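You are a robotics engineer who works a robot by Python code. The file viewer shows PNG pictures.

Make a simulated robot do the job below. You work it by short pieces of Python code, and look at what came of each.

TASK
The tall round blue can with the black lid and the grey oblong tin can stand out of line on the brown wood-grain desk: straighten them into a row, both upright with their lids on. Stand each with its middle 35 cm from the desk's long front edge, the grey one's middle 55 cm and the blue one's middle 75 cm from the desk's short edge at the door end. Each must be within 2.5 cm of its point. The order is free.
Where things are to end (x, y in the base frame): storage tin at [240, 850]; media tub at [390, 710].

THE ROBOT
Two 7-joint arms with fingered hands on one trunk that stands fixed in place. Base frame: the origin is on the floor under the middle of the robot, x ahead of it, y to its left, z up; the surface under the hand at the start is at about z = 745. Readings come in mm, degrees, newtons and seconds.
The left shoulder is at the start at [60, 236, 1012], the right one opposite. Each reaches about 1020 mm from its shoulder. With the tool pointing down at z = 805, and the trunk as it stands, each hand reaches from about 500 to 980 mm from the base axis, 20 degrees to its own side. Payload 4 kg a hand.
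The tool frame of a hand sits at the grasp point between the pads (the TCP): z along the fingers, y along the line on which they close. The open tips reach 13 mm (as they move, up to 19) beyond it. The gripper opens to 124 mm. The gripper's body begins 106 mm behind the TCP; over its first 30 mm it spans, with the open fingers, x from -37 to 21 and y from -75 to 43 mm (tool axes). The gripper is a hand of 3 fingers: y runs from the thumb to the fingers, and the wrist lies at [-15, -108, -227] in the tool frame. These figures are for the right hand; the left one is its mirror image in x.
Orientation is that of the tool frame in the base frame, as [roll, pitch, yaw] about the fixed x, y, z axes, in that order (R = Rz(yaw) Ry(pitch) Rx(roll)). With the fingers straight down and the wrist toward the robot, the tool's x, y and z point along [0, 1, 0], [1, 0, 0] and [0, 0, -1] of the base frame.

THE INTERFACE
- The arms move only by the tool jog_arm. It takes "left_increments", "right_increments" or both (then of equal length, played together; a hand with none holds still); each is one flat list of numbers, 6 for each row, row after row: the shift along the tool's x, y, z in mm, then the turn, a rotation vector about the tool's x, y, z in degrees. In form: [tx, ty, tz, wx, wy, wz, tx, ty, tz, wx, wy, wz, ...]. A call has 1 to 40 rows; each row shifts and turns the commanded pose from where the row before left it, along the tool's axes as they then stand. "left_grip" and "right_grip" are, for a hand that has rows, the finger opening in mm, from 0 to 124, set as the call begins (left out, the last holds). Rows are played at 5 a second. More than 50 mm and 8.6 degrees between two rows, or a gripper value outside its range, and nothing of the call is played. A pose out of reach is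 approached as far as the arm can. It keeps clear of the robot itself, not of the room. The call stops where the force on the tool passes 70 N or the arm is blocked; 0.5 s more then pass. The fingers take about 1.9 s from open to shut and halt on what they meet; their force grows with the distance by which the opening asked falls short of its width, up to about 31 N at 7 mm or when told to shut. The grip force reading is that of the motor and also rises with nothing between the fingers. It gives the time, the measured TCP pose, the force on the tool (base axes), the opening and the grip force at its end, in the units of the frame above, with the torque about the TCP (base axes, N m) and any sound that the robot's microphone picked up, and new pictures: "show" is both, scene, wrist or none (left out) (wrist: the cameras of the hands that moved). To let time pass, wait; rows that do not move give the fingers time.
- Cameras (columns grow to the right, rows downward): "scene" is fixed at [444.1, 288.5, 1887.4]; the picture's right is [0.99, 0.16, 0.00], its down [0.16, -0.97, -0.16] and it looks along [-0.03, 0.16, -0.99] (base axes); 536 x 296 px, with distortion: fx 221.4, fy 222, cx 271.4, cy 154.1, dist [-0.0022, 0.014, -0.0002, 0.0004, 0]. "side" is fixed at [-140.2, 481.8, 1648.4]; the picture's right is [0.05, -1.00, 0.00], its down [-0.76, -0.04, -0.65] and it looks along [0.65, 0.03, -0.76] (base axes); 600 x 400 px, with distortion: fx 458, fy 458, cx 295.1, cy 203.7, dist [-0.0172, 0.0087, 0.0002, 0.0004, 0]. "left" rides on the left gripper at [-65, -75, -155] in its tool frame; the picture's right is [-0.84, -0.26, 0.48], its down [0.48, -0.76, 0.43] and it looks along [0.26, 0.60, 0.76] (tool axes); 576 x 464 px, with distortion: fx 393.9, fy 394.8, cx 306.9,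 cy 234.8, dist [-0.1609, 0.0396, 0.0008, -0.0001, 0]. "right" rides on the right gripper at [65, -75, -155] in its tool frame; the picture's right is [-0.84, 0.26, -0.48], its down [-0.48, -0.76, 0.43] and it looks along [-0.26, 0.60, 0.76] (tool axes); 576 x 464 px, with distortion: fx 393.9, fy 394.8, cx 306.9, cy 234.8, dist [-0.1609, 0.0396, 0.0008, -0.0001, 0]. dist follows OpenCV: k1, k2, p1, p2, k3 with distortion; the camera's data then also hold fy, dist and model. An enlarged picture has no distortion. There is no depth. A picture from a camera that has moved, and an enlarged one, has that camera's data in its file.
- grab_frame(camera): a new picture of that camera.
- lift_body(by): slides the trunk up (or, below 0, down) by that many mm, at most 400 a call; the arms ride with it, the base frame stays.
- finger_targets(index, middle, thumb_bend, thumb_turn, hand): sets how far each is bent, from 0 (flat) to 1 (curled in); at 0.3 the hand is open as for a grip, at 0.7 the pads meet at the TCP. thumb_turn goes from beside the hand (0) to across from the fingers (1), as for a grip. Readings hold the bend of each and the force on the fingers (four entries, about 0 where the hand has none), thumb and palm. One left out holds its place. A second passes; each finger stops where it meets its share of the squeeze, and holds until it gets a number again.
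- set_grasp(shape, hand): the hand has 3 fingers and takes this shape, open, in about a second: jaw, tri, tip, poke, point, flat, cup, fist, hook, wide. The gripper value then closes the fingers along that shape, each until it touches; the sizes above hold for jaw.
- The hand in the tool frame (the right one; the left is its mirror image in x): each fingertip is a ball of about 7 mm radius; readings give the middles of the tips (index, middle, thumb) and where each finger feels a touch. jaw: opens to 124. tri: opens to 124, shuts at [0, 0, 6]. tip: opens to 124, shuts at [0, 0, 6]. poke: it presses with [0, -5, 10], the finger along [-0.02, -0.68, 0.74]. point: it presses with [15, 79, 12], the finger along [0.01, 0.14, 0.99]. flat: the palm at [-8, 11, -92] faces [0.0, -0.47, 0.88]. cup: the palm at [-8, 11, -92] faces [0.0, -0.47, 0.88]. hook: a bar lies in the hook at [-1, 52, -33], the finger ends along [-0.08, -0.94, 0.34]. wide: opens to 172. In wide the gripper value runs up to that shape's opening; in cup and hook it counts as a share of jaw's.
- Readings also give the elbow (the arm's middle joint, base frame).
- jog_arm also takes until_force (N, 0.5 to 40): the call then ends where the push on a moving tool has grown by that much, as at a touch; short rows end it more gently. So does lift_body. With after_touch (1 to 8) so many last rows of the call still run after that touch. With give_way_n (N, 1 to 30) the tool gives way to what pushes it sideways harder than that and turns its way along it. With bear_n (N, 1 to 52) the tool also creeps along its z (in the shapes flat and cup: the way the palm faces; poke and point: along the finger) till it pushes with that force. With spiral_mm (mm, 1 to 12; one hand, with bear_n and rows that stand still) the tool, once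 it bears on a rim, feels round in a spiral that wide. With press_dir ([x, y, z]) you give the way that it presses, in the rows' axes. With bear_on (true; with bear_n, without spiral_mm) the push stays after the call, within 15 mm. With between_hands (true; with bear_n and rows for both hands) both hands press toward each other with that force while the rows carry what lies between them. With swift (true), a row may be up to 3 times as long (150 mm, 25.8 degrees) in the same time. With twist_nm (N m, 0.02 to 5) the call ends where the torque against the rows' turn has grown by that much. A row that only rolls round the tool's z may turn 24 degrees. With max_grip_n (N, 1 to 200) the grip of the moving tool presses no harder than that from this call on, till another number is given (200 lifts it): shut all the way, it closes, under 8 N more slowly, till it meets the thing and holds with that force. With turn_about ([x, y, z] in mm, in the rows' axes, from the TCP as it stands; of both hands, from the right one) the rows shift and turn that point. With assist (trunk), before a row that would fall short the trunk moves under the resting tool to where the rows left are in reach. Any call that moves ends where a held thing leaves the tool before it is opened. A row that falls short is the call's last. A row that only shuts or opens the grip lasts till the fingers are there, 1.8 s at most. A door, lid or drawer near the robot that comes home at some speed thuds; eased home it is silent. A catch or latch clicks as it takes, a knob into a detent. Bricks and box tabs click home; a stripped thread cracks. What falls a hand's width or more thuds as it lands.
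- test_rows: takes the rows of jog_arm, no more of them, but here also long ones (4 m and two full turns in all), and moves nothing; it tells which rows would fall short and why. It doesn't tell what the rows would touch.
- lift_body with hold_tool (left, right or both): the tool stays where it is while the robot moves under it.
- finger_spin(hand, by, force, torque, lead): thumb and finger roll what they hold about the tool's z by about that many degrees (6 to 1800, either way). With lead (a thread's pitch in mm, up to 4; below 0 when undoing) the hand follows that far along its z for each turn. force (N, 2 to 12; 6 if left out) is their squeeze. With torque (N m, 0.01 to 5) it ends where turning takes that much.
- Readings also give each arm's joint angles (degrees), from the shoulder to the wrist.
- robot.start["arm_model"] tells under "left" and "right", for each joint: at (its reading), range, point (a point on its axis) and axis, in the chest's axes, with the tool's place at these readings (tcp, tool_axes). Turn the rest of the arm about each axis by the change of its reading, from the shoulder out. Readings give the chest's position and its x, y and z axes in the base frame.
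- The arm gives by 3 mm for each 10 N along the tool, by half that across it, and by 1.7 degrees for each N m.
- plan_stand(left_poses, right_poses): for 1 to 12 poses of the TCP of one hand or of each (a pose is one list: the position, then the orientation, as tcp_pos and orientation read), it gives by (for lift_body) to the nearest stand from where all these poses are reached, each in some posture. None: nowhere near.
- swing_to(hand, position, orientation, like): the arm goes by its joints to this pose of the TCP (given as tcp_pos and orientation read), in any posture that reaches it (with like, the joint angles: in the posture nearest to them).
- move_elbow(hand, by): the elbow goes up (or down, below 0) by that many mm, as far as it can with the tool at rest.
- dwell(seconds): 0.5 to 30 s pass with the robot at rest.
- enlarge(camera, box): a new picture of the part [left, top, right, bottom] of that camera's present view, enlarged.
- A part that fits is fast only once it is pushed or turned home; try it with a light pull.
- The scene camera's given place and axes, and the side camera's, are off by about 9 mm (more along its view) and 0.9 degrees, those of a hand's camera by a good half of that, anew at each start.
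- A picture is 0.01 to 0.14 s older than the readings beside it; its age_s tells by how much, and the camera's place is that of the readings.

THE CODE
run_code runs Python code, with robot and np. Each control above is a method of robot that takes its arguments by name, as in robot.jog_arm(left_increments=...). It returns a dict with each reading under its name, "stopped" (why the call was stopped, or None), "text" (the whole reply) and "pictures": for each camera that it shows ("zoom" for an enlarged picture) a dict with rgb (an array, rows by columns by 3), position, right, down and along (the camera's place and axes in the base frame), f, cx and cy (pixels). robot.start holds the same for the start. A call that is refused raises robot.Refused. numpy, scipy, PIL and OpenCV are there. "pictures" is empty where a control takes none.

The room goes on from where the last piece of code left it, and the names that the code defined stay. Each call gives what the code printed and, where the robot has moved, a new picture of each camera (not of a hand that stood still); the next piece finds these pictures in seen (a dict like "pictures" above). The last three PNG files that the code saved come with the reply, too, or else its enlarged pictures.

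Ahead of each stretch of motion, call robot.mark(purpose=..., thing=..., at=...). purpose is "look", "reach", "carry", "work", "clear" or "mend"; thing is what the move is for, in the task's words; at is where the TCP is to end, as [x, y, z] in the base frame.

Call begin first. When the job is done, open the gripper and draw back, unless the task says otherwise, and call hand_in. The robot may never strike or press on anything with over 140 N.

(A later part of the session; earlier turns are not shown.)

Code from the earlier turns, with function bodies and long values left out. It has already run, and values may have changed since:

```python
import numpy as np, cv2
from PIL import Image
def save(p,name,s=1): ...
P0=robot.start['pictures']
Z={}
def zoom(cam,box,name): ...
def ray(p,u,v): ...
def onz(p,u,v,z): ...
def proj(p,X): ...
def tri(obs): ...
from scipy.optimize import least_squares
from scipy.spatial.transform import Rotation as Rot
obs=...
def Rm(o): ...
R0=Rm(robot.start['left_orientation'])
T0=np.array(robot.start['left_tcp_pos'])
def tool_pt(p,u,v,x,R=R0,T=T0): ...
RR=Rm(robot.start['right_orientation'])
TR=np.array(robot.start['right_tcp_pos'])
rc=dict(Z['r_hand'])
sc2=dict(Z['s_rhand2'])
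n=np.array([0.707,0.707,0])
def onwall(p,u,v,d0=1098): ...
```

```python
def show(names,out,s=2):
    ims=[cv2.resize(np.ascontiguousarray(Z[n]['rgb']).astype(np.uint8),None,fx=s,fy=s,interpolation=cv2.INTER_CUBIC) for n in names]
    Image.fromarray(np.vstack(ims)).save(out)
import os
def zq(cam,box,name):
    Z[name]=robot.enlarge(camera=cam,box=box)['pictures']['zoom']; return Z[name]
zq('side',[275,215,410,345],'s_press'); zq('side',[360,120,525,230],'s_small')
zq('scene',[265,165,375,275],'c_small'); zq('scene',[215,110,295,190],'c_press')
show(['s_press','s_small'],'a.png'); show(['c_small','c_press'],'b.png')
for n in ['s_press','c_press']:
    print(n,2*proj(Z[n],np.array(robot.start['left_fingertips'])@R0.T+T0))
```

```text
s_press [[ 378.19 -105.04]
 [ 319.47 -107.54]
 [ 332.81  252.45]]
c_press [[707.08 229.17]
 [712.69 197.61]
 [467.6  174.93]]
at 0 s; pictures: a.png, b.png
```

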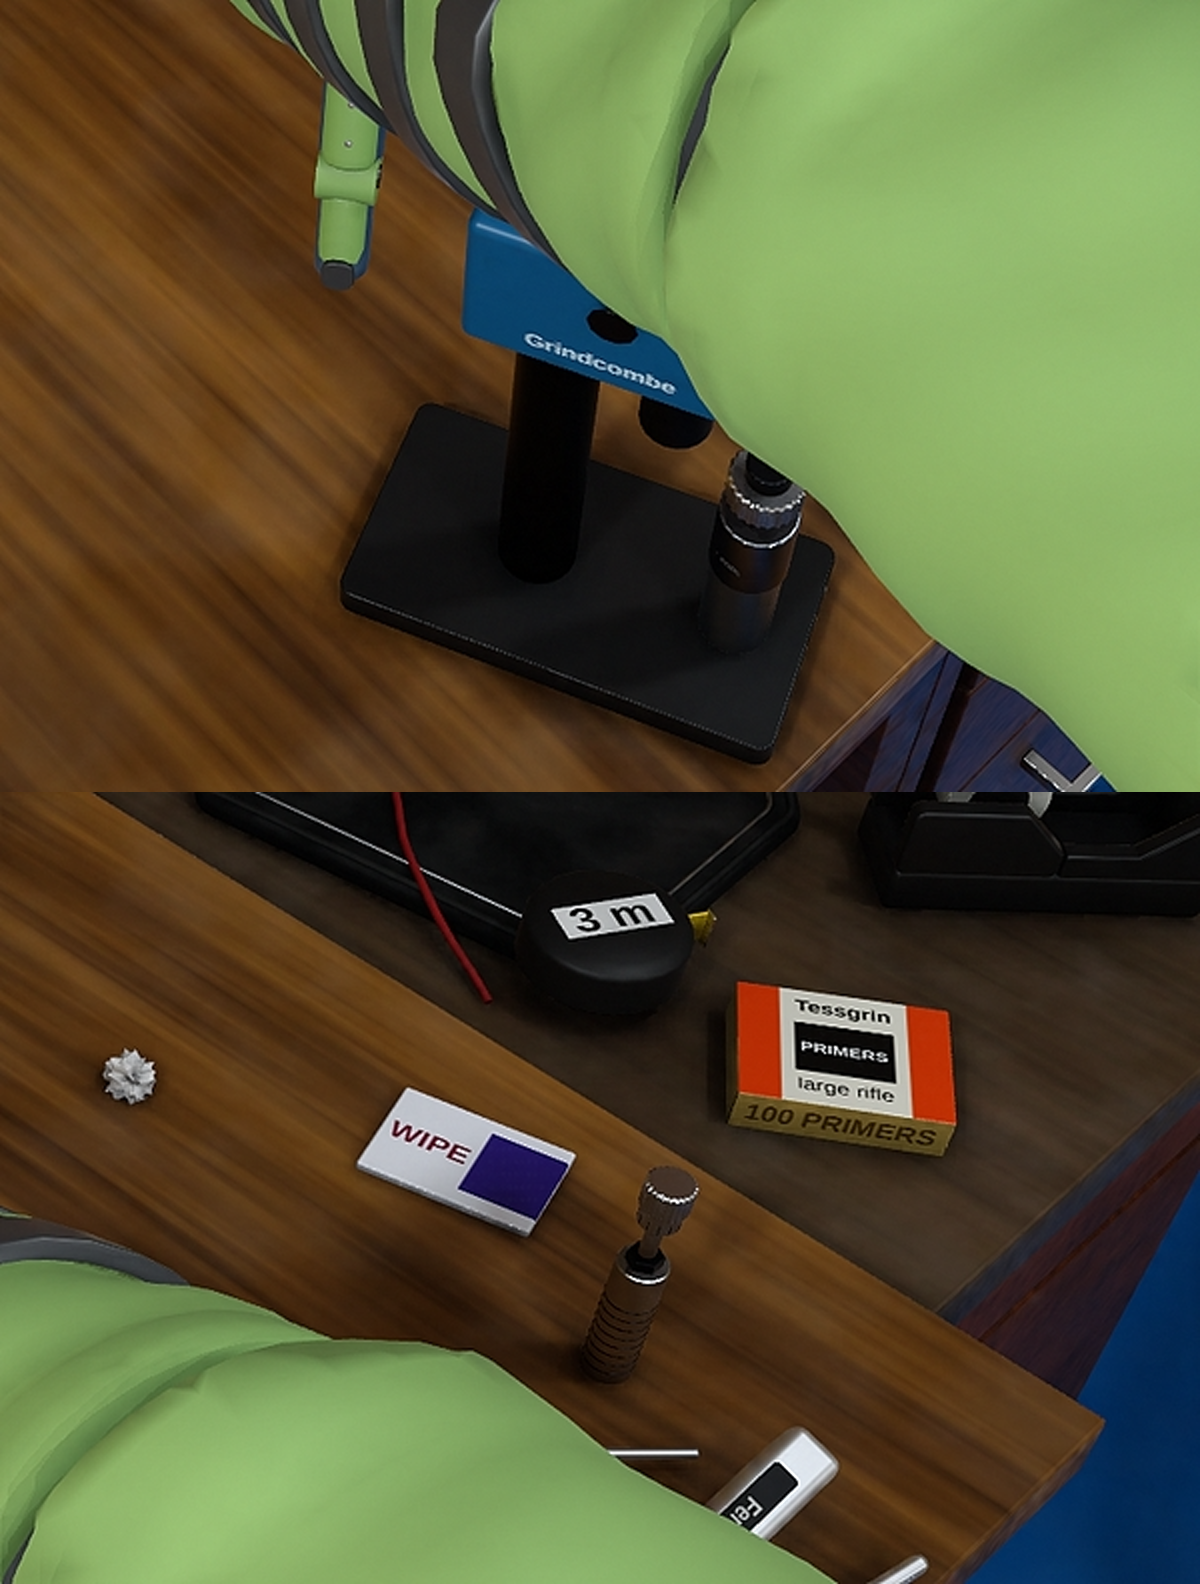

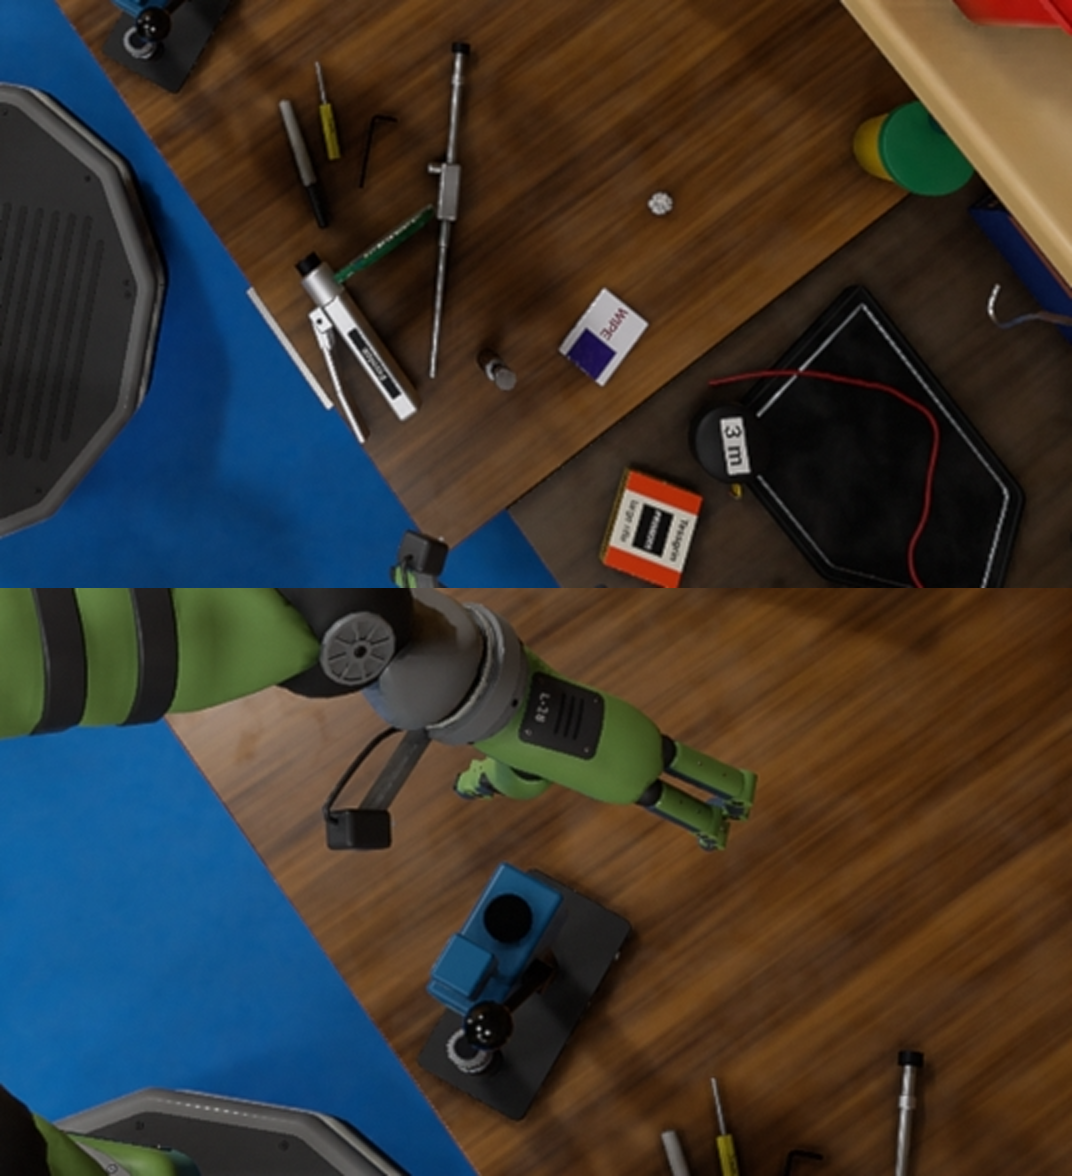

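```python
Z['L0']=P0['left'];Z['R0']=P0['right'];Z['C0']=P0['scene'];Z['S0']=P0['side']
def camof(n): return {'s':'side','c':'scene','l':'left','r':'right'}[n[0].lower()]
h=lambda u,v,oy=0:((u-.5)/2,(v-oy-.5)/2)
F={'ball':[('s_small',h(130,1076,792)),('c_small',h(660,203)),('L0',h(850,96)),('R0',(12,135))],
'A':[('s_small',h(408,1088,792)),('c_small',h(649,323)),('L0',h(975,22)),('R0',(99,185))],
'B':[('s_small',h(575,1154,792)),('c_small',h(602,385)),('L0',h(1076,3)),('R0',(130,236))],
'C':[('s_small',h(529,1232,792)),('c_small',h(559,349)),('L0',h(1082,46)),('R0',(88,256))],
'D':[('s_small',h(357,1163,792)),('c_small',h(604,288)),('L0',h(978,67)),('R0',(56,202))],
'P1':[('s_small',h(738,982,792)),('c_small',h(702,496)),('r_hand',h(193,288))],
'P3':[('s_small',h(957,1124,792)),('c_small',h(604,560)),('r_hand',h(247,458))],
'P4':[('s_small',h(738,1094,792)),('c_small',h(628,469)),('r_hand',h(125,367))],
'corner':[('s_small',h(1105,1421,792)),('r_hand',h(176,750))],
'rod':[('s_small',h(698,1453,792)),('c_small',h(433,377)),('R0',(65,373))],
'sd':[('c_small',h(318,63)),('L0',h(1001,491))],
'cap':[('c_small',h(461,48)),('L0',h(835,345))],
'T1':[('s_tin',(252,42)),('c_tin',(355,97)),('L0',h(103,785))],
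'T2':[('s_tin',(398,67)),('c_tin',(325,184)),('L0',h(220,757))],
'T3':[('s_tin',(306,254)),('c_tin',(196,140))],
'T4':[('s_tin',(146,221)),('c_tin',(229,57))],
'B3':[('s_tin',(356,366)),('c_tin',(210,199))],
'B2':[('s_tin',(429,200)),('c_tin',(316,233))],
'pcol':[('c_press',h(508,918,588)),('L0',h(997,665))],
}
lt=np.array(robot.start['left_fingertips'])@R0.T+T0; rt=np.array(robot.start['right_fingertips'])@RR.T+TR
KN=[(rt[0],'s_rhand2',h(397,377)),(rt[1],'s_rhand2',h(465,376)),(rt[2],'s_rhand2',h(591,733)),(lt[2],'s_press',h(340,264)),
(lt[0],'c_press',h(710,838,588)),(lt[2],'c_press',h(466,787,588)),(lt[0],'l_hand',h(657,287)),(lt[1],'l_hand',h(600,320)),(rt[0],'r_hand',h(364,298)),(rt[1],'r_hand',h(418,328))]
cams=['scene','side','left','right']
def corr(p,q):
    B=np.stack([p['right'],p['down'],p['along']],1); B2=B@Rot.from_rotvec(np.radians(q[3:])).as_matrix()
    o=dict(p);o['position']=p['position']+B@q[:3];o['right'],o['down'],o['along']=B2.T;return o
names=list(F)
X0=np.array([tri([(Z[n],*uv) for n,uv in F[k]])[0] for k in names])
def res(x):
    Q=dict(zip(cams,x[:24].reshape(4,6)));X=x[24:].reshape(-1,3);r=[]
    C={n:corr(Z[n],Q[camof(n)]) for n in Z}
    def e(Xp,n,uv,s):
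        p=C[n];dpt=(Xp-p['position'])@p['along'];return (proj(p,Xp)[0]-uv)*dpt/p['f']/s
    for k,Xp in zip(names,X):
        for n,uv in F[k]: r+=list(e(Xp,n,uv,1.3))
        if k in 'ABCD': r.append((Xp[2]-747)/4)
        if k in('corner','B2','B3'): r.append((Xp[2]-745)/3)
    for Xp,n,uv in KN: r+=list(e(Xp,n,uv,1.5))
    for c in cams:
        s=1 if c in('scene','side') else .6
        r+=list(Q[c]/(s*np.array([5,5,8,.55,.55,.55])))
    return np.array(r)
sol=least_squares(res,np.r_[np.zeros(24),X0.ravel()])
Q=dict(zip(cams,sol.x[:24].reshape(4,6)));XF=dict(zip(names,sol.x[24:].reshape(-1,3)))
print(np.sqrt(np.mean(sol.fun**2)),np.abs(sol.fun).max());print(Q)
for k in names: print(k,XF[k])
CZ=lambda n:corr(Z[n],Q[camof(n)])
zd=743
a=onz(CZ('c_desk'),98,116,zd);b=XF['corner'];u=(b-a)[:2];u/=np.linalg.norm(u);nn=np.array([-u[1],u[0]])
print('door corner',a,'dir',np.degrees(np.arctan2(u[1],u[0])),'len',np.linalg.norm(b-a),'targets',a[:2]+550*u+350*nn,a[:2]+750*u+350*nn)
for z in [945,950,955]:
    out=[]
    for k,pts in obs.items():
        X=np.array([onz(CZ(k),*a,z) for a in pts])
        r=least_squares(lambda q:np.hypot(X[:,0]-q[0],X[:,1]-q[1])-q[2],[*X[:,:2].mean(0),60]);out.append((k,r.x.round(1)))
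    print(z,out)
print('press head corners',[onz(CZ('c_press'),*h(u,v,588),965) for u,v in [(503,863),(563,897),(427,990),(475,1025)]])
print('knob',[onz(CZ('c_press'),*h(488,1025,588),z) for z in (950,1000,1050,1100)])
print('tin bottom',onz(CZ('s_tin'),227,340,zd),onz(CZ('s_tin'),356,366,zd),onz(CZ('s_tin'),429,200,zd))
```

```text
0.47340633718341457 1.6538309515459024
{'scene': array([-2.03, -3.95,  4.97,  0.54,  0.15,  0.03]), 'side': array([ 2.56, -6.22, -8.45, -0.23, -0.33,  0.5 ]), 'left': array([-2.74,  2.27,  4.4 , -0.43, -0.34, -0.13]), 'right': array([ 2.78,  1.16,  4.9 , -0.06,  0.55, -0.28])}
ball [805.59 299.1  753.7 ]
A [807.77 189.51 750.08]
B [771.5  129.13 749.64]
C [728.97 153.9  749.68]
D [764.21 214.43 749.33]
P1 [870.32  49.45 752.57]
P3 [788.3  -17.12 755.91]
P4 [802.07  62.24 755.27]
corner [646.82 -40.18 745.91]
rod [617.28 112.73 757.39]
sd [470.52 376.44 751.5 ]
cap [601.91 411.38 758.27]
T1 [468.54 859.37 912.84]
T2 [449.38 751.18 914.15]
T3 [299.97 778.87 912.7 ]
T4 [319.67 885.96 912.31]
B3 [307.75 785.78 745.39]
B2 [450.27 761.09 745.91]
pcol [336.91 429.37 983.21]
door corner [-390.33  999.72  743.  ] dir -45.07582598707316 len 1468.7016557069162 targets [245.88 857.46] [387.11 715.85]
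945 [('s_tub', array([754.7, 572.3,  65.9])), ('c_tub', array([754.8, 572.2,  65.6])), ('l_tub', array([753.8, 572.8,  66.4]))]
950 [('s_tub', array([748.5, 571.7,  65.5])), ('c_tub', array([753.2, 570.7,  65.2])), ('l_tub', array([742.8, 569.5,  64.8]))]
955 [('s_tub', array([742.2, 571. ,  65. ])), ('c_tub', array([751.5, 569.2,  64.9])), ('l_tub', array([731.7, 566.2,  63.2]))]
press head corners [array([326.13, 462.86, 965.  ]), array([363.55, 448.85, 965.  ]), array([296.59, 383.59, 965.  ]), array([327.02, 368.39, 965.  ])]
knob [array([332.52, 370.83, 950.  ]), array([ 338.35,  366.65, 1000.  ]), array([ 344.19,  362.47, 1050.  ]), array([ 350.02,  358.29, 1100.  ])]
tin bottom [325.88 885.92 743.  ] [309.25 786.8  743.  ] [452.41 761.46 743.  ]
at 0 s; pictures: none, as the robot has not moved
```

```python
from scipy.spatial.transform import Slerp
from scipy.interpolate import CubicSpline, PchipInterpolator
AM=robot.start['arm_model']['left']
def fk(q,chest=np.array([0.6,1.0,1011.3])):
    R=np.eye(3);t=np.zeros(3);pts=[]
    for a0,a,p,ax in zip(AM['at'],q,AM['point'],AM['axis']):
        p=np.array(p);pts.append(R@p+t+chest)
        Rj=Rot.from_rotvec(np.radians(a-a0)*np.array(ax)/np.linalg.norm(ax)).as_matrix()
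        t=R@(p-Rj@p)+t;R=R@Rj
    return R@np.array(AM['tcp'])+t+chest,R@np.array(AM['tool_axes']).T,np.array(pts)
def ik(T,R,q0):
    lo,hi=np.array(AM['range']).T
    def f(q):
        t,r,_=fk(q);return np.r_[t-T,200*Rot.from_matrix(r@R.T).as_rotvec(),0.02*(q-q0)]
    s=least_squares(f,np.clip(q0,lo+.1,hi-.1),bounds=(lo,hi));return s.x,np.linalg.norm(s.fun[:6])
def side_R(az,t):
    a,t=np.radians([az,t]);z=np.array([np.cos(a)*np.cos(t),np.sin(a)*np.cos(t),-np.sin(t)]);y=np.array([-np.sin(a),np.cos(a),0]);return np.stack([np.cross(y,z),y,z],1)
def dirv(a): return np.array([np.cos(np.radians(a)),np.sin(np.radians(a)),0])
def rows_from(pose0,poses):
    T,R=pose0;out=[]
    for T2,R2 in poses:
        out.append(np.r_[R.T@(T2-T),np.degrees(Rot.from_matrix(R.T@R2).as_rotvec())]);T,R=T2,R2
    out=np.array(out);return out
def flat(r): return [round(float(x),3) for x in np.ravel(r)]
def ease(n,k=0.25):
    t=(np.arange(n)+.5)/n;v=np.minimum(1,np.minimum(t,1-t)/k);v=np.sin(v*np.pi/2);s=np.cumsum(v);return s/s[-1]
def bez(P,s):
    P=[np.array(p,float) for p in P]
    while len(P)>1:P=[a*(1-s)+b*s for a,b in zip(P[:-1],P[1:])]
    return P[0]
HAND=np.array([[-9,100,-10],[10,100,-10],[0,-95,-12],[0,85,-55],[0,52,-95],[0,-55,-65],[0,-25,-115],[0,-20,-140],[-65,-75,-155],[10,-70,-180],[15,-108,-227]])
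HR=np.array([8,8,8,18,22,14,22,35,30,45,48])
def dbox(P,c,az,half,z0,z1):
    d=np.atleast_2d(P)-np.r_[c[:2],(z0+z1)/2];l=np.stack([d@dirv(az),d@dirv(az+90),d[:,2]],1)
    e=np.abs(l)-np.r_[half,(z1-z0)/2];return np.linalg.norm(np.maximum(e,0),axis=1)+np.minimum(e.max(1),0)
def check(poses,q,tin=None,every=2):
    for i,(T,R) in enumerate(poses):
        q,e=ik(T,R,q);_,_,pts=fk(q)
        P=np.vstack([HAND@R.T+T,[pts[5]*(1-s)+pts[3]*s for s in(.15,.3,.5,.7,1)]]);rad=np.r_[HR,45,48,55,60,65]
        dp=min((dbox(P,np.array([328,415]),69.5,[48,22],745,990)-rad).min(),(dbox(P,np.array([328,372]),69.5,[35,35],745,1060)-rad).min())
        dt=(dbox(P,*tin,[76,55],745,913)-rad).min() if tin else 0
        if i%every==0 or i==len(poses)-1: print(i,T.round(0),q.round(0),'err %.1f'%e,'elbow',pts[3].round(0),'wrist',pts[5].round(0),'press %.0f tin %.0f'%(dp,dt))
    return q
tinc=np.array([384.4,818.8,0]);tinaz=-10.3
print('skirt',[(z,proj(CZ('s_tin'),[*XF['T3'][:2],z])) for z in (913,892,889,886)])
tilt=22;psi=3
Rg=side_R(tinaz+psi,tilt)
Tg=tinc+dirv(tinaz)*(-73+24)-dirv(tinaz+90)*5;Tg[2]=842
Tpre=Tg-dirv(tinaz)*70+np.array([0,0,12])
print(Tg,Tpre)
n1=22;ss=ease(n1)
def Rpath(s):
    # yaw and pitch-up together
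    return side_R(-89.9+(tinaz+psi+89.9)*s,90+(tilt-90)*s)
print(np.degrees(Rot.from_matrix(R0.T@Rpath(0)).magnitude()))
path1=[(bez([T0,T0+[-60,150,10],Tpre+[-110,-20,90],Tpre],s),Rpath(s)) for s in ss]
r1=rows_from((T0,R0),path1);print(np.linalg.norm(r1[:,:3],axis=1).max(),np.linalg.norm(r1[:,3:],axis=1).max())
q=check(path1+[(Tg,Rg)],np.array(AM['at']),(tinc,tinaz))
print(robot.test_rows(left_increments=flat(r1))['text'])
```

```text
skirt [(913, array([[304.97, 253.34]])), (892, array([[313.22, 270.75]])), (889, array([[314.38, 273.19]])), (886, array([[315.52, 275.61]]))]
[335.3  822.64 842.  ] [266.42 835.16 854.  ]
0.14142134726242964
28.7480066923451 5.9344286792662855
0 [369. 501. 998.] [ 25. -18. -15. 128.  12.  30. -54.] err 0.0 elbow [ -26.  342. 1387.] wrist [ 262.  517. 1224.] press 55 tin 249
2 [358. 528. 999.] [ 25. -17. -20. 125.  16.  33. -56.] err 0.0 elbow [ -21.  348. 1387.] wrist [ 247.  551. 1223.] press 75 tin 216
4 [335. 574. 997.] [ 25. -15. -29. 120.  24.  38. -60.] err 0.0 elbow [  -9.  360. 1385.] wrist [ 216.  605. 1216.] press 112 tin 162
6 [307. 623. 990.] [ 26. -10. -40. 115.  36.  45. -65.] err 0.0 elbow [  15.  378. 1383.] wrist [ 173.  662. 1199.] press 154 tin 111
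8 [279. 671. 979.] [ 31.  -2. -49. 110.  50.  54. -71.] err 0.0 elbow [  57.  403. 1375.] wrist [ 127.  710. 1175.] press 195 tin 69
10 [255. 715. 963.] [ 40.   8. -52. 105.  65.  65. -74.] err 0.0 elbow [ 102.  440. 1353.] wrist [  82.  748. 1143.] press 231 tin 45
12 [237. 755. 944.] [ 49.  17. -51. 102.  77.  73. -73.] err 0.0 elbow [ 126.  481. 1320.] wrist [  44.  774. 1104.] press 258 tin 30
14 [228. 788. 922.] [ 57.  23. -49. 100.  88.  77. -70.] err 0.0 elbow [ 135.  515. 1288.] wrist [  18.  786. 1059.] press 237 tin 37
16 [232. 814. 897.] [ 61.  29. -46. 101.  99.  78. -69.] err 0.0 elbow [ 138.  539. 1259.] wrist [   9.  784. 1009.] press 224 tin 51
18 [248. 829. 872.] [ 63.  32. -42. 103. 111.  78. -69.] err 0.0 elbow [ 144.  554. 1238.] wrist [ 20. 771. 960.] press 213 tin 60
20 [264. 835. 856.] [ 63.  34. -39. 105. 118.  78. -70.] err 0.0 elbow [ 150.  561. 1225.] wrist [ 36. 758. 929.] press 205 tin 60
22 [335. 823. 842.] [ 57.  35. -36. 107. 125.  73. -74.] err 0.0 elbow [ 178.  552. 1226.] wrist [108. 743. 913.] press 185 tin 17
every row is in reach
left fingertips at the last pose, as now bent (base frame): [[283.0, 902.0, 861.0], [277.0, 902.0, 845.0], [260.0, 765.0, 855.0]]
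at 0 s; pictures: scene, side
```

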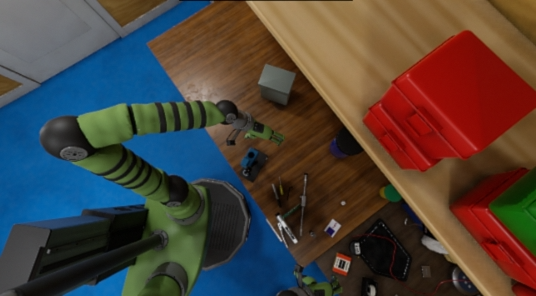

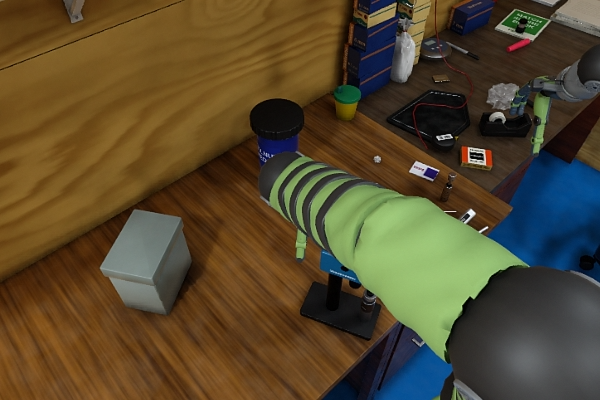

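```python
path1=[(bez([T0,T0+[-70,140,15],Tpre+[-125,-20,95],Tpre],s),Rpath(s)) for s in ss]
r1=rows_from((T0,R0),path1)
q=check(path1,np.array(AM['at']),(tinc,tinaz),4)
def brief(r):
    for k in ['stopped','t','left_tcp_pos','left_orientation','left_contact_force','left_ft_torque','left_gripper_width','left_grip_force','left_bend','left_finger forces','left_fingertips','left_joint angles','left_elbow','chest position']: print(k,r.get(k))
    extra=[l for l in r['text'].split('\n') if not l.startswith(('left_','right_','t:','chest','trunk'))]; print(extra)
def meas(r): return np.array(r['left_tcp_pos'],float),Rm(r['left_orientation'])
robot.mark(purpose='reach',thing='grey oblong tin can',at=[round(float(x)) for x in Tg])
r=robot.set_grasp(shape='wide',hand='left'); print(r['left_fingertips'],r['left_gripper_width'])
r=robot.jog_arm(left_increments=flat(r1)); cmd=path1[-1]; brief(r)
print('cmd',cmd[0],Rot.from_matrix(cmd[1]).as_euler('xyz',degrees=True))
```

```text
0 [369. 501. 998.] [ 25. -18. -15. 128.  12.  30. -54.] err 0.0 elbow [ -26.  342. 1387.] wrist [ 261.  517. 1224.] press 55 tin 250
4 [330. 570. 999.] [ 25. -16. -29. 121.  23.  38. -59.] err 0.0 elbow [ -15.  357. 1385.] wrist [ 211.  602. 1218.] press 113 tin 167
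8 [271. 667. 982.] [ 29.  -3. -50. 111.  49.  54. -71.] err 0.0 elbow [  47.  398. 1377.] wrist [ 118.  706. 1178.] press 197 tin 75
12 [228. 752. 948.] [ 49.  17. -53. 102.  76.  74. -73.] err 0.0 elbow [ 125.  479. 1322.] wrist [  35.  771. 1107.] press 260 tin 39
16 [226. 813. 899.] [ 61.  29. -47. 101.  99.  80. -69.] err 0.0 elbow [ 139.  540. 1259.] wrist [   3.  784. 1011.] press 223 tin 56
20 [264. 835. 856.] [ 62.  35. -40. 105. 119.  79. -70.] err 0.0 elbow [ 153.  561. 1224.] wrist [ 36. 758. 929.] press 202 tin 60
21 [266. 835. 854.] [ 62.  35. -40. 106. 120.  79. -70.] err 0.0 elbow [ 154.  562. 1222.] wrist [ 39. 756. 925.] press 201 tin 59
[[-7.8, 91.9, -11.0], [9.0, 89.7, -9.3], [0.1, -90.8, -13.6]] 168.0
stopped None
t 6.5
left_tcp_pos [267.1, 833.5, 855.6]
left_orientation [-179.4, 67.9, 173.3]
left_contact_force [-0.2, 0.5, 0.1]
left_ft_torque [0.0, 0.01, 0.0]
left_gripper_width 171.3
left_grip_force 0.1
left_bend [0.18, 0.19, 0.42, 0.97]
left_finger forces [0.0, 0.0, 0.0, 0.1, 0.1, 0.0]
left_fingertips [[-7.9, 93.1, -11.3], [8.5, 92.8, -12.1], [0.2, -92.0, -15.1]]
left_joint angles [59.8, 35.3, -43.1, 106.2, 120.7, 80.1, -69.5]
left_elbow [165.9, 559.5, 1220.8]
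chest position [0.9, 2.1, 1012.0]
["left joints allow a turn about the tool's z of: [140.0, -200.0]"]
cmd [266.42 835.16 854.  ] [180.   68.  172.7]
at 6 s; pictures: scene, left, side
```

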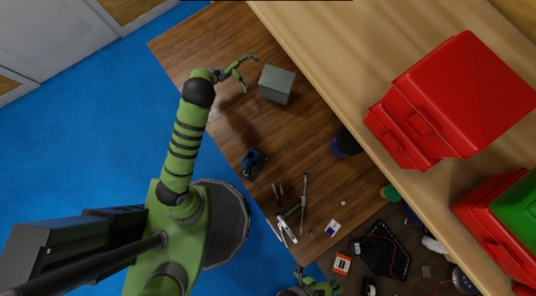

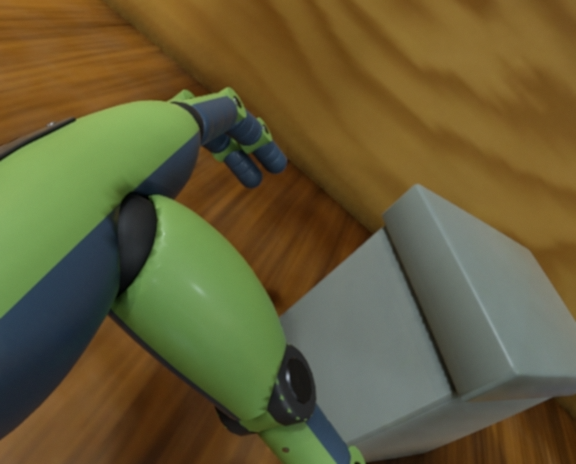

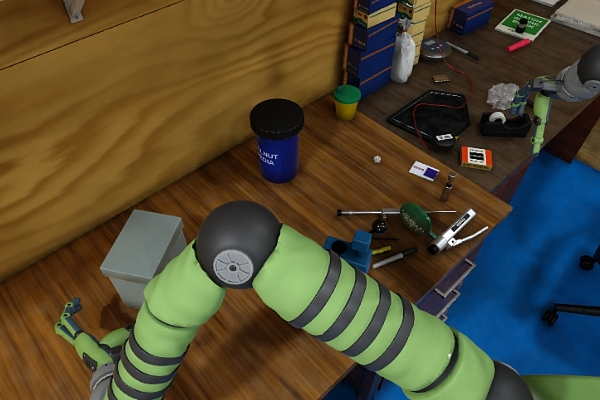

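```python
def boxpts(c,az,hl,hw,z): return np.array([[*(c[:2]+dirv(az)[:2]*a*hl+dirv(az+90)[:2]*b*hw),z] for a,b in[(1,1),(1,-1),(-1,-1),(-1,1),(1,1)]])
def circ(c,r,z): return np.array([[c[0]+r*np.cos(a),c[1]+r*np.sin(a),z] for a in np.linspace(0,2*np.pi,40)])
def overlay(p,cam,lines,pts=(),s=2):
    pc=corr(p,Q[cam]);im=cv2.resize(np.ascontiguousarray(p['rgb']).astype(np.uint8),None,fx=s,fy=s,interpolation=cv2.INTER_CUBIC)
    for Ln in lines:
        uv=proj(pc,Ln)*s+(s-1)/2; cv2.polylines(im,[np.round(uv).astype(np.int32)],False,(255,255,0),1,cv2.LINE_AA)
    for X in pts:
        u,v=proj(pc,X)[0]*s+(s-1)/2; cv2.circle(im,(int(u),int(v)),3,(255,0,0),-1)
    return im
def tinlines(c,az,dz=0): return [boxpts(c,az,76,54.7,913+dz),boxpts(c,az,76,54.7,886+dz),boxpts(c,az,72.5,50.5,745+dz)]
def tublines(c,dz=0): return [circ(c,66,945+dz),circ(c,66,918+dz),circ(c,52,745+dz)]
def tips(r):
    T,R=meas(r);return np.array(r['left_fingertips'])@R.T+T
Image.fromarray(overlay(seen['left'],'left',tinlines(tinc,tinaz),tips(r))).save('a.png')
zq('scene',[195,40,305,115],'c1');zq('side',[225,90,330,195],'s1')
tubc=np.array([754.5,572.4,0])
Image.fromarray(overlay(Z['c1'],'scene',tinlines(tinc,tinaz),tips(r))).save('b.png')
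Image.fromarray(overlay(Z['s1'],'side',tublines(tubc))).save('c.png')
```

```text
at 6 s; pictures: a.png, b.png, c.png
```

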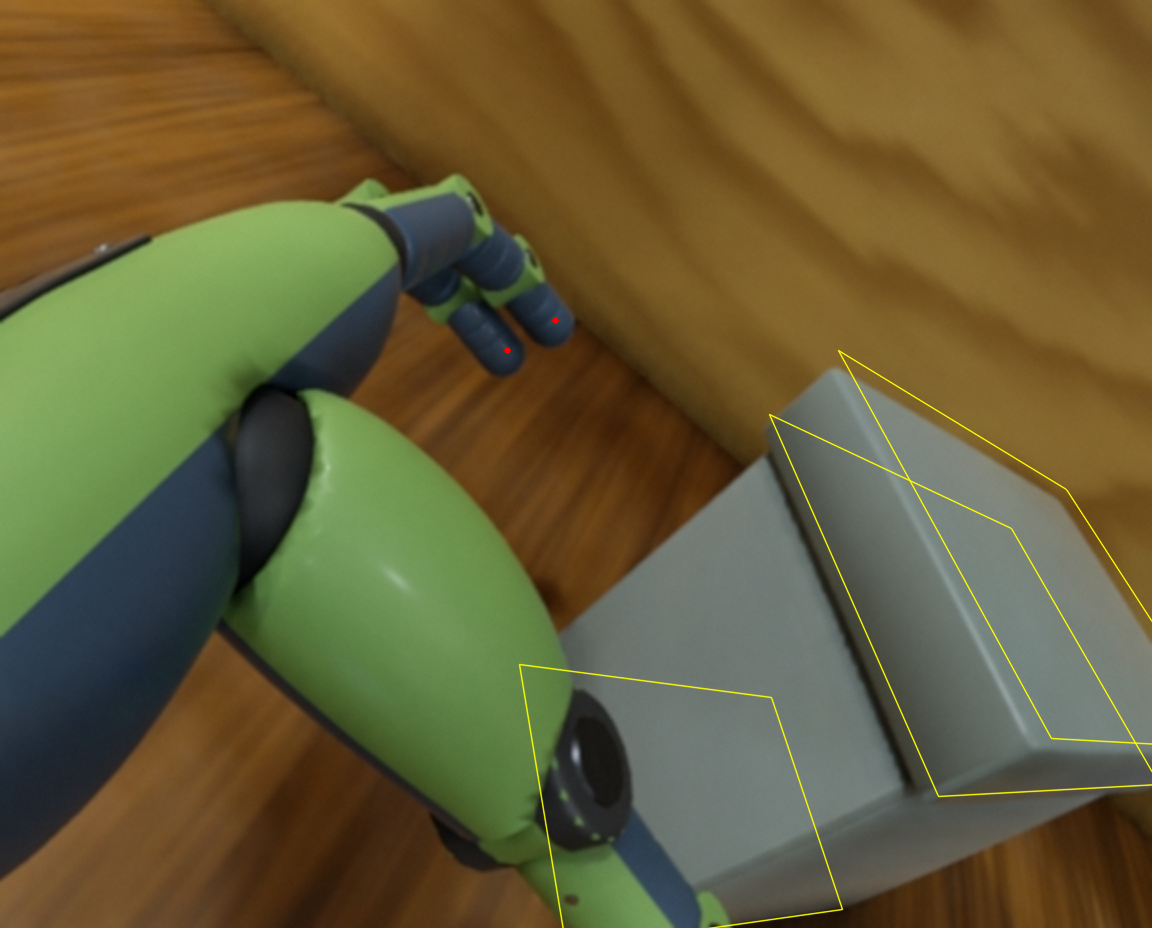

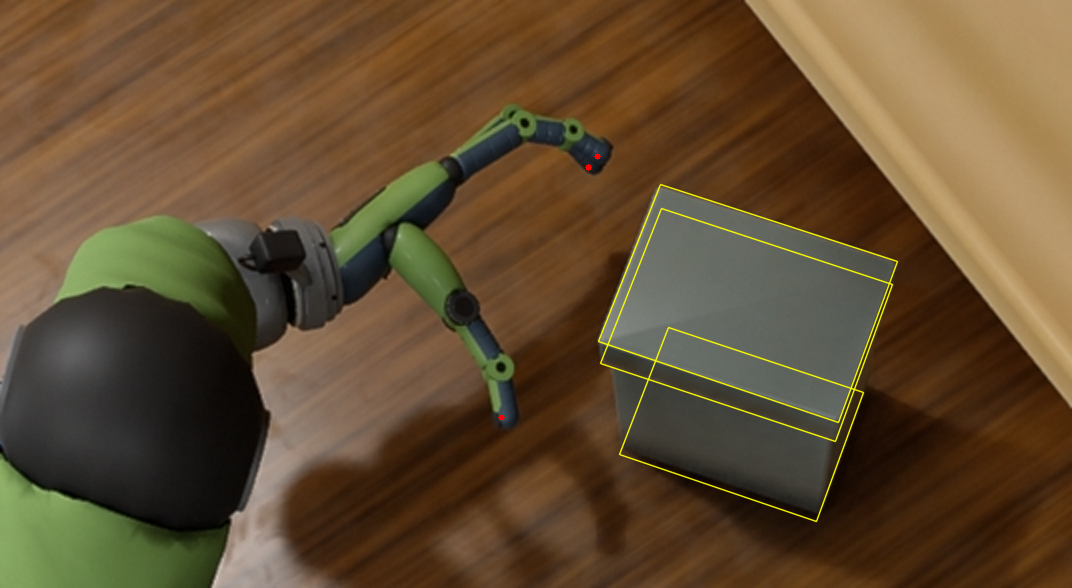

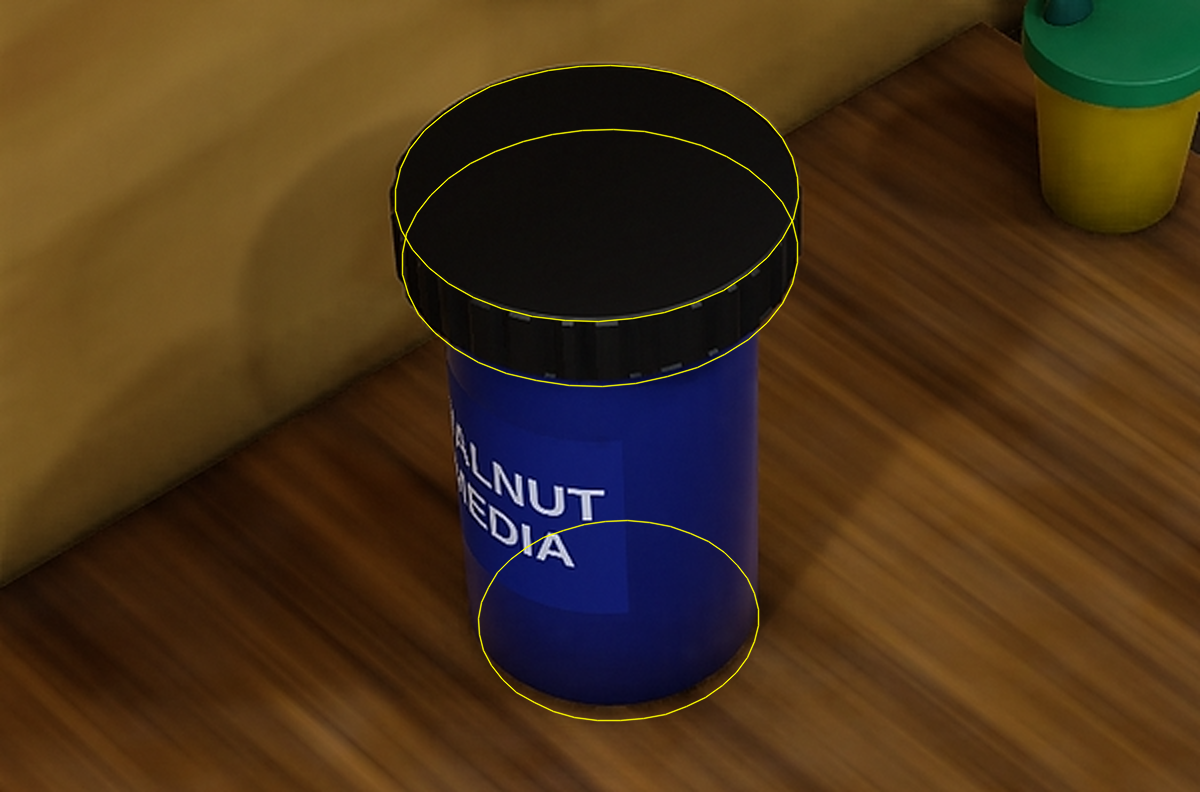

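```python
zq('scene',[222,48,268,98],'c2'); T1,R1=meas(r)
c1=CZ('c1')
for n_,u,v,x in [('iMCP',450,168,-13),('iPIP',523,122,-18),('iDIP',574,129,-16),('itip',598,155,-8),('tbase',398,240,-8),('tMCP',461,306,-14),('tIP',500,367,-10),('ttip',504,416,0),('palm',425,222,0),('thenar_in',445,255,0)]:
    print(n_,tool_pt(c1,*h(u,v),x,R1,T1))
Image.fromarray(overlay(Z['c2'],'scene',[],tips(r),3)).save('a.png')
```

```text
iMCP [-13.    37.63 -95.4 ]
iPIP [-18.    84.75 -63.5 ]
iDIP [-16.    97.68 -32.19]
itip [ -8.    93.97 -11.56]
tbase [  -8.    -17.71 -109.84]
tMCP [-14.   -42.12 -62.09]
tIP [-10.   -65.98 -27.3 ]
ttip [  0.   -90.16 -13.91]
palm [  0.     4.68 -97.9 ]
thenar_in [  0.    -9.43 -80.01]
at 6 s; pictures: a.png
```

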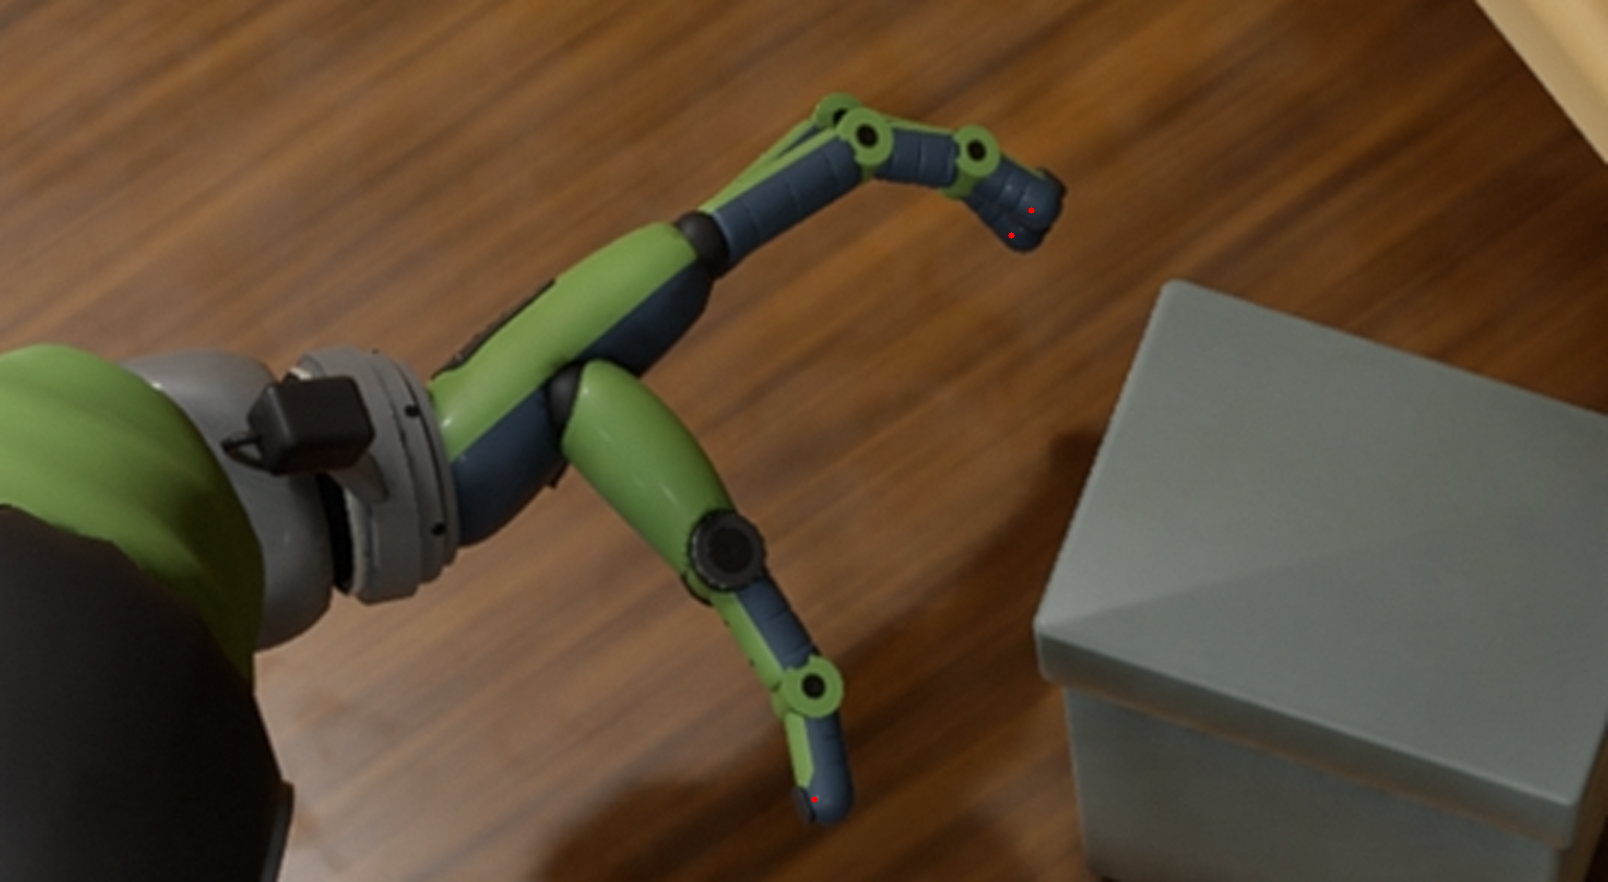

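```python
yawoff=-11
Rg=side_R(tinaz+yawoff,tilt)
ftip=np.array([0.3,93,-11.7])
Fw=tinc+dirv(tinaz)*(-72.5+33)+dirv(tinaz+90)*(50.5+7+2.5);Fw[2]=843
Tg=Fw-Rg@ftip
print(Tg)
F0=cmd[0]+cmd[1]@ftip
ss=ease(10,0.35)
path2=[]
for s in ss:
    R=side_R(tinaz+psi+(yawoff-psi)*min(1,s*1.15),tilt)
    Fp=bez([F0,Fw+dirv(tinaz+90)*20-dirv(tinaz)*12,Fw],s)
    path2.append((Fp-R@ftip,R))
FING=np.array([[-8,93,-11],[8,93,-12],[-9,97,-32],[9,97,-32],[-9,90,-48],[-9,84,-63],[0,-42,-62],[0,-66,-27],[0,-92,-15]]);FR=np.array([7,7,9,9,8.5,10,12,9,7])
for T,R in path2[3:]:
    P=FING@R.T+T;print((dbox(P,tinc,tinaz,[72.5,50.5],745,900)-FR).round(0),(dbox(P,tinc,tinaz,[76,55],886,913)-FR).min().round(0))
r2=rows_from(cmd,path2)
q=check(path2,np.array(r['left_joint angles']),None,9)
r=robot.jog_arm(left_increments=flat(r2)); cmd=path2[-1]; brief(r)
zq('scene',[232,50,305,115],'c2');Image.fromarray(overlay(Z['c2'],'scene',tinlines(tinc,tinaz),tips(r),3)).save('a.png')
```

```text
[332.69 794.27 838.9 ]
[23. 26. 34. 39. 41. 50. 52. 34. 52.] 32.0
[19. 20. 25. 28. 29. 37. 43. 30. 52.] 28.0
[15. 16. 19. 21. 20. 26. 37. 29. 54.] 21.0
[11. 12. 16. 17. 13. 17. 33. 30. 57.] 16.0
[ 6.  7. 12. 13.  8. 11. 31. 32. 60.] 11.0
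[ 3.  4.  9. 10.  5.  6. 29. 34. 63.] 9.0
[ 2.  3.  7.  9.  4.  5. 29. 35. 64.] 8.0
0 [270. 834. 853.] [ 60.  36. -43. 106. 121.  80. -70.] err 0.0 elbow [ 166.  561. 1217.] wrist [ 42. 756. 924.] press 191 tin 0
9 [333. 794. 839.] [ 56.  39. -41. 102. 114.  83. -71.] err 0.0 elbow [ 188.  562. 1203.] wrist [ 93. 772. 910.] press 171 tin 0
stopped None
t 8.9
left_tcp_pos [332.8, 791.3, 841.8]
left_orientation [179.7, 68.1, 158.5]
left_contact_force [-0.1, 0.6, 1.0]
left_ft_torque [-0.02, -0.01, 0.04]
left_gripper_width 171.3
left_grip_force 0.1
left_bend [0.18, 0.19, 0.42, 0.97]
left_finger forces [0.0, 0.0, 0.0, 0.0, 0.1, 0.0]
left_fingertips [[-7.9, 93.1, -11.3], [8.5, 92.8, -12.1], [0.2, -92.0, -15.1]]
left_joint angles [56.8, 37.9, -40.6, 102.4, 113.6, 82.9, -71.2]
left_elbow [184.4, 562.4, 1206.0]
chest position [1.0, 2.1, 1012.0]
["left joints allow a turn about the tool's z of: [160.0, -160.0]"]
at 9 s; pictures: scene, left, side, a.png
```

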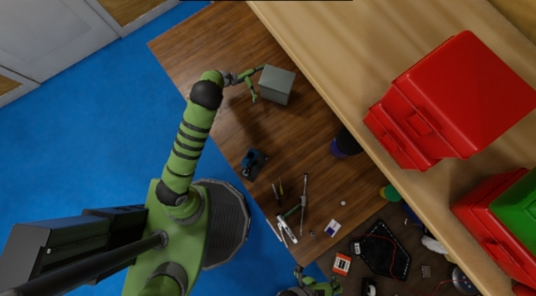

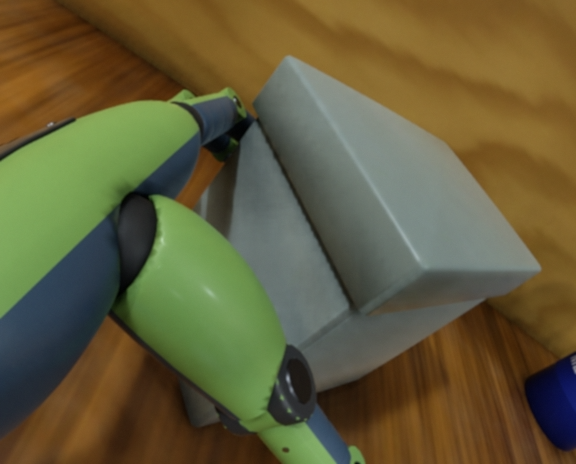

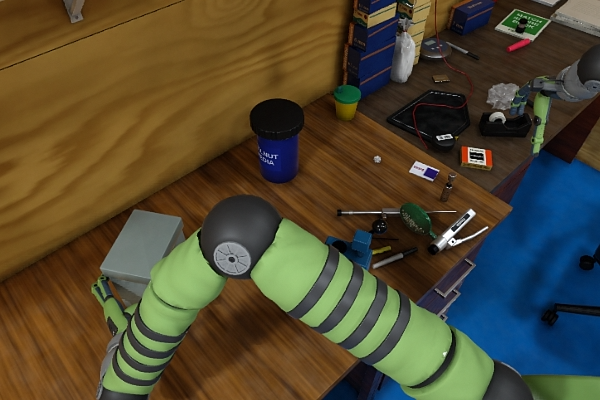

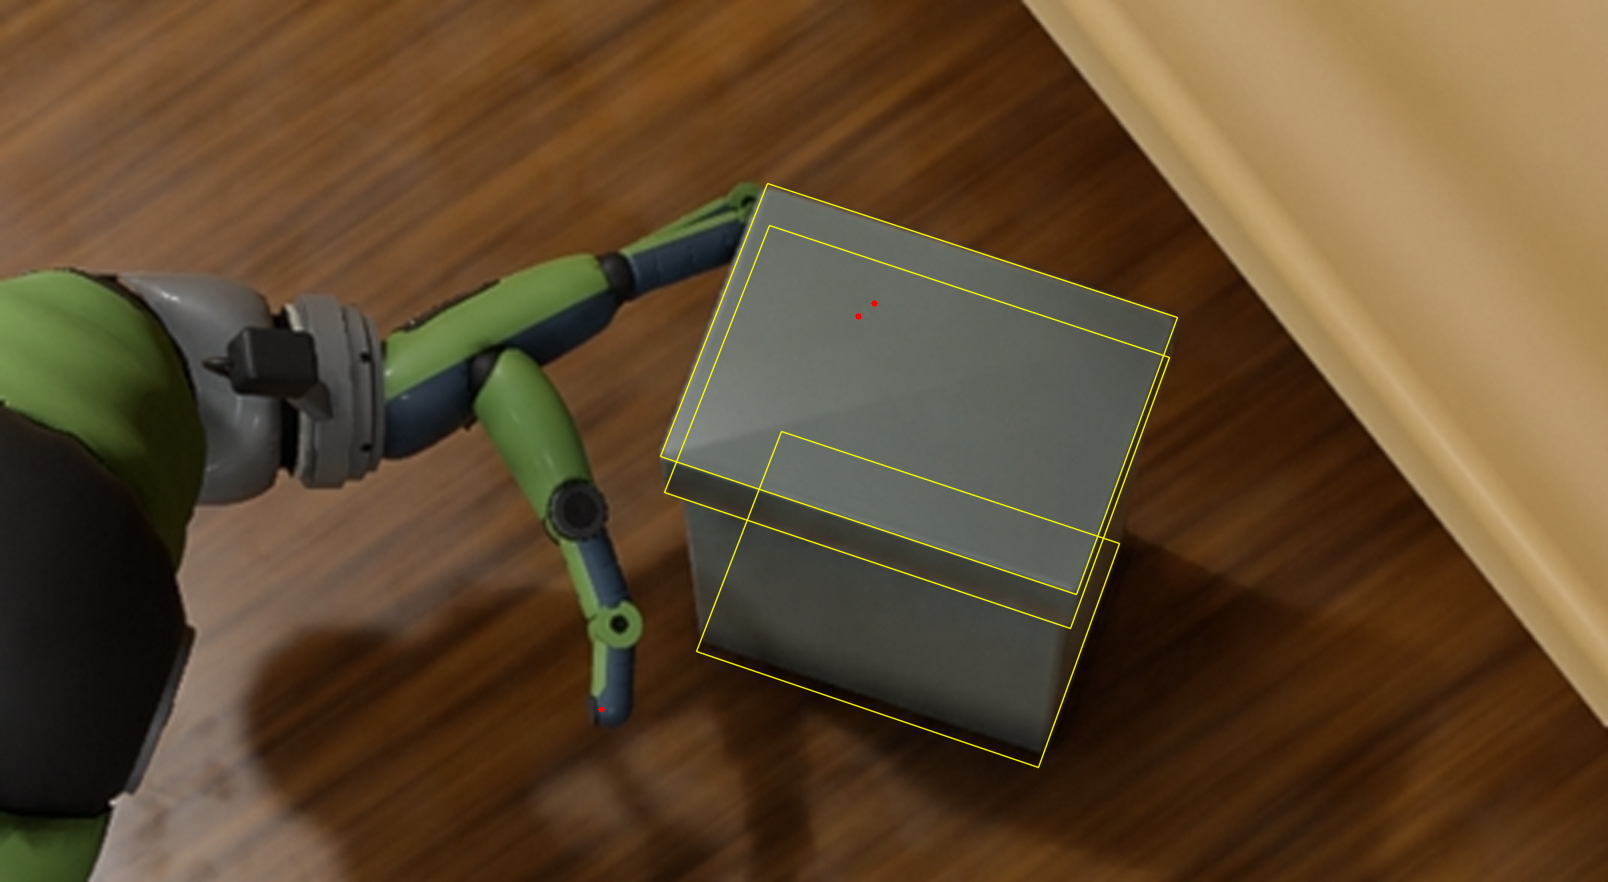

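```python
r=robot.finger_targets(thumb_bend=0.72,hand='left'); brief(r)
zq('scene',[232,50,305,115],'c2');Image.fromarray(overlay(Z['c2'],'scene',tinlines(tinc,tinaz),tips(r),3)).save('a.png')
```

```text
stopped None
t 10.4
left_tcp_pos [332.8, 791.1, 841.8]
left_orientation [179.7, 68.2, 158.4]
left_contact_force [-0.9, -0.4, -0.5]
left_ft_torque [-0.06, -0.02, 0.0]
left_gripper_width 98.5
left_grip_force 4.6
left_bend [0.17, 0.19, 0.38, 0.96]
left_finger forces [3.7, 0.6, 0.0, 0.1, 4.9, 0.0]
left_fingertips [[-8.0, 94.9, -12.6], [9.4, 93.4, -11.4], [-9.0, -15.2, 9.0]]
left_joint angles [56.8, 37.9, -40.6, 102.5, 113.6, 82.9, -71.2]
left_elbow [184.4, 562.4, 1206.0]
chest position [1.0, 2.1, 1012.0]
[]
at 10 s; pictures: scene, left, side, a.png
```

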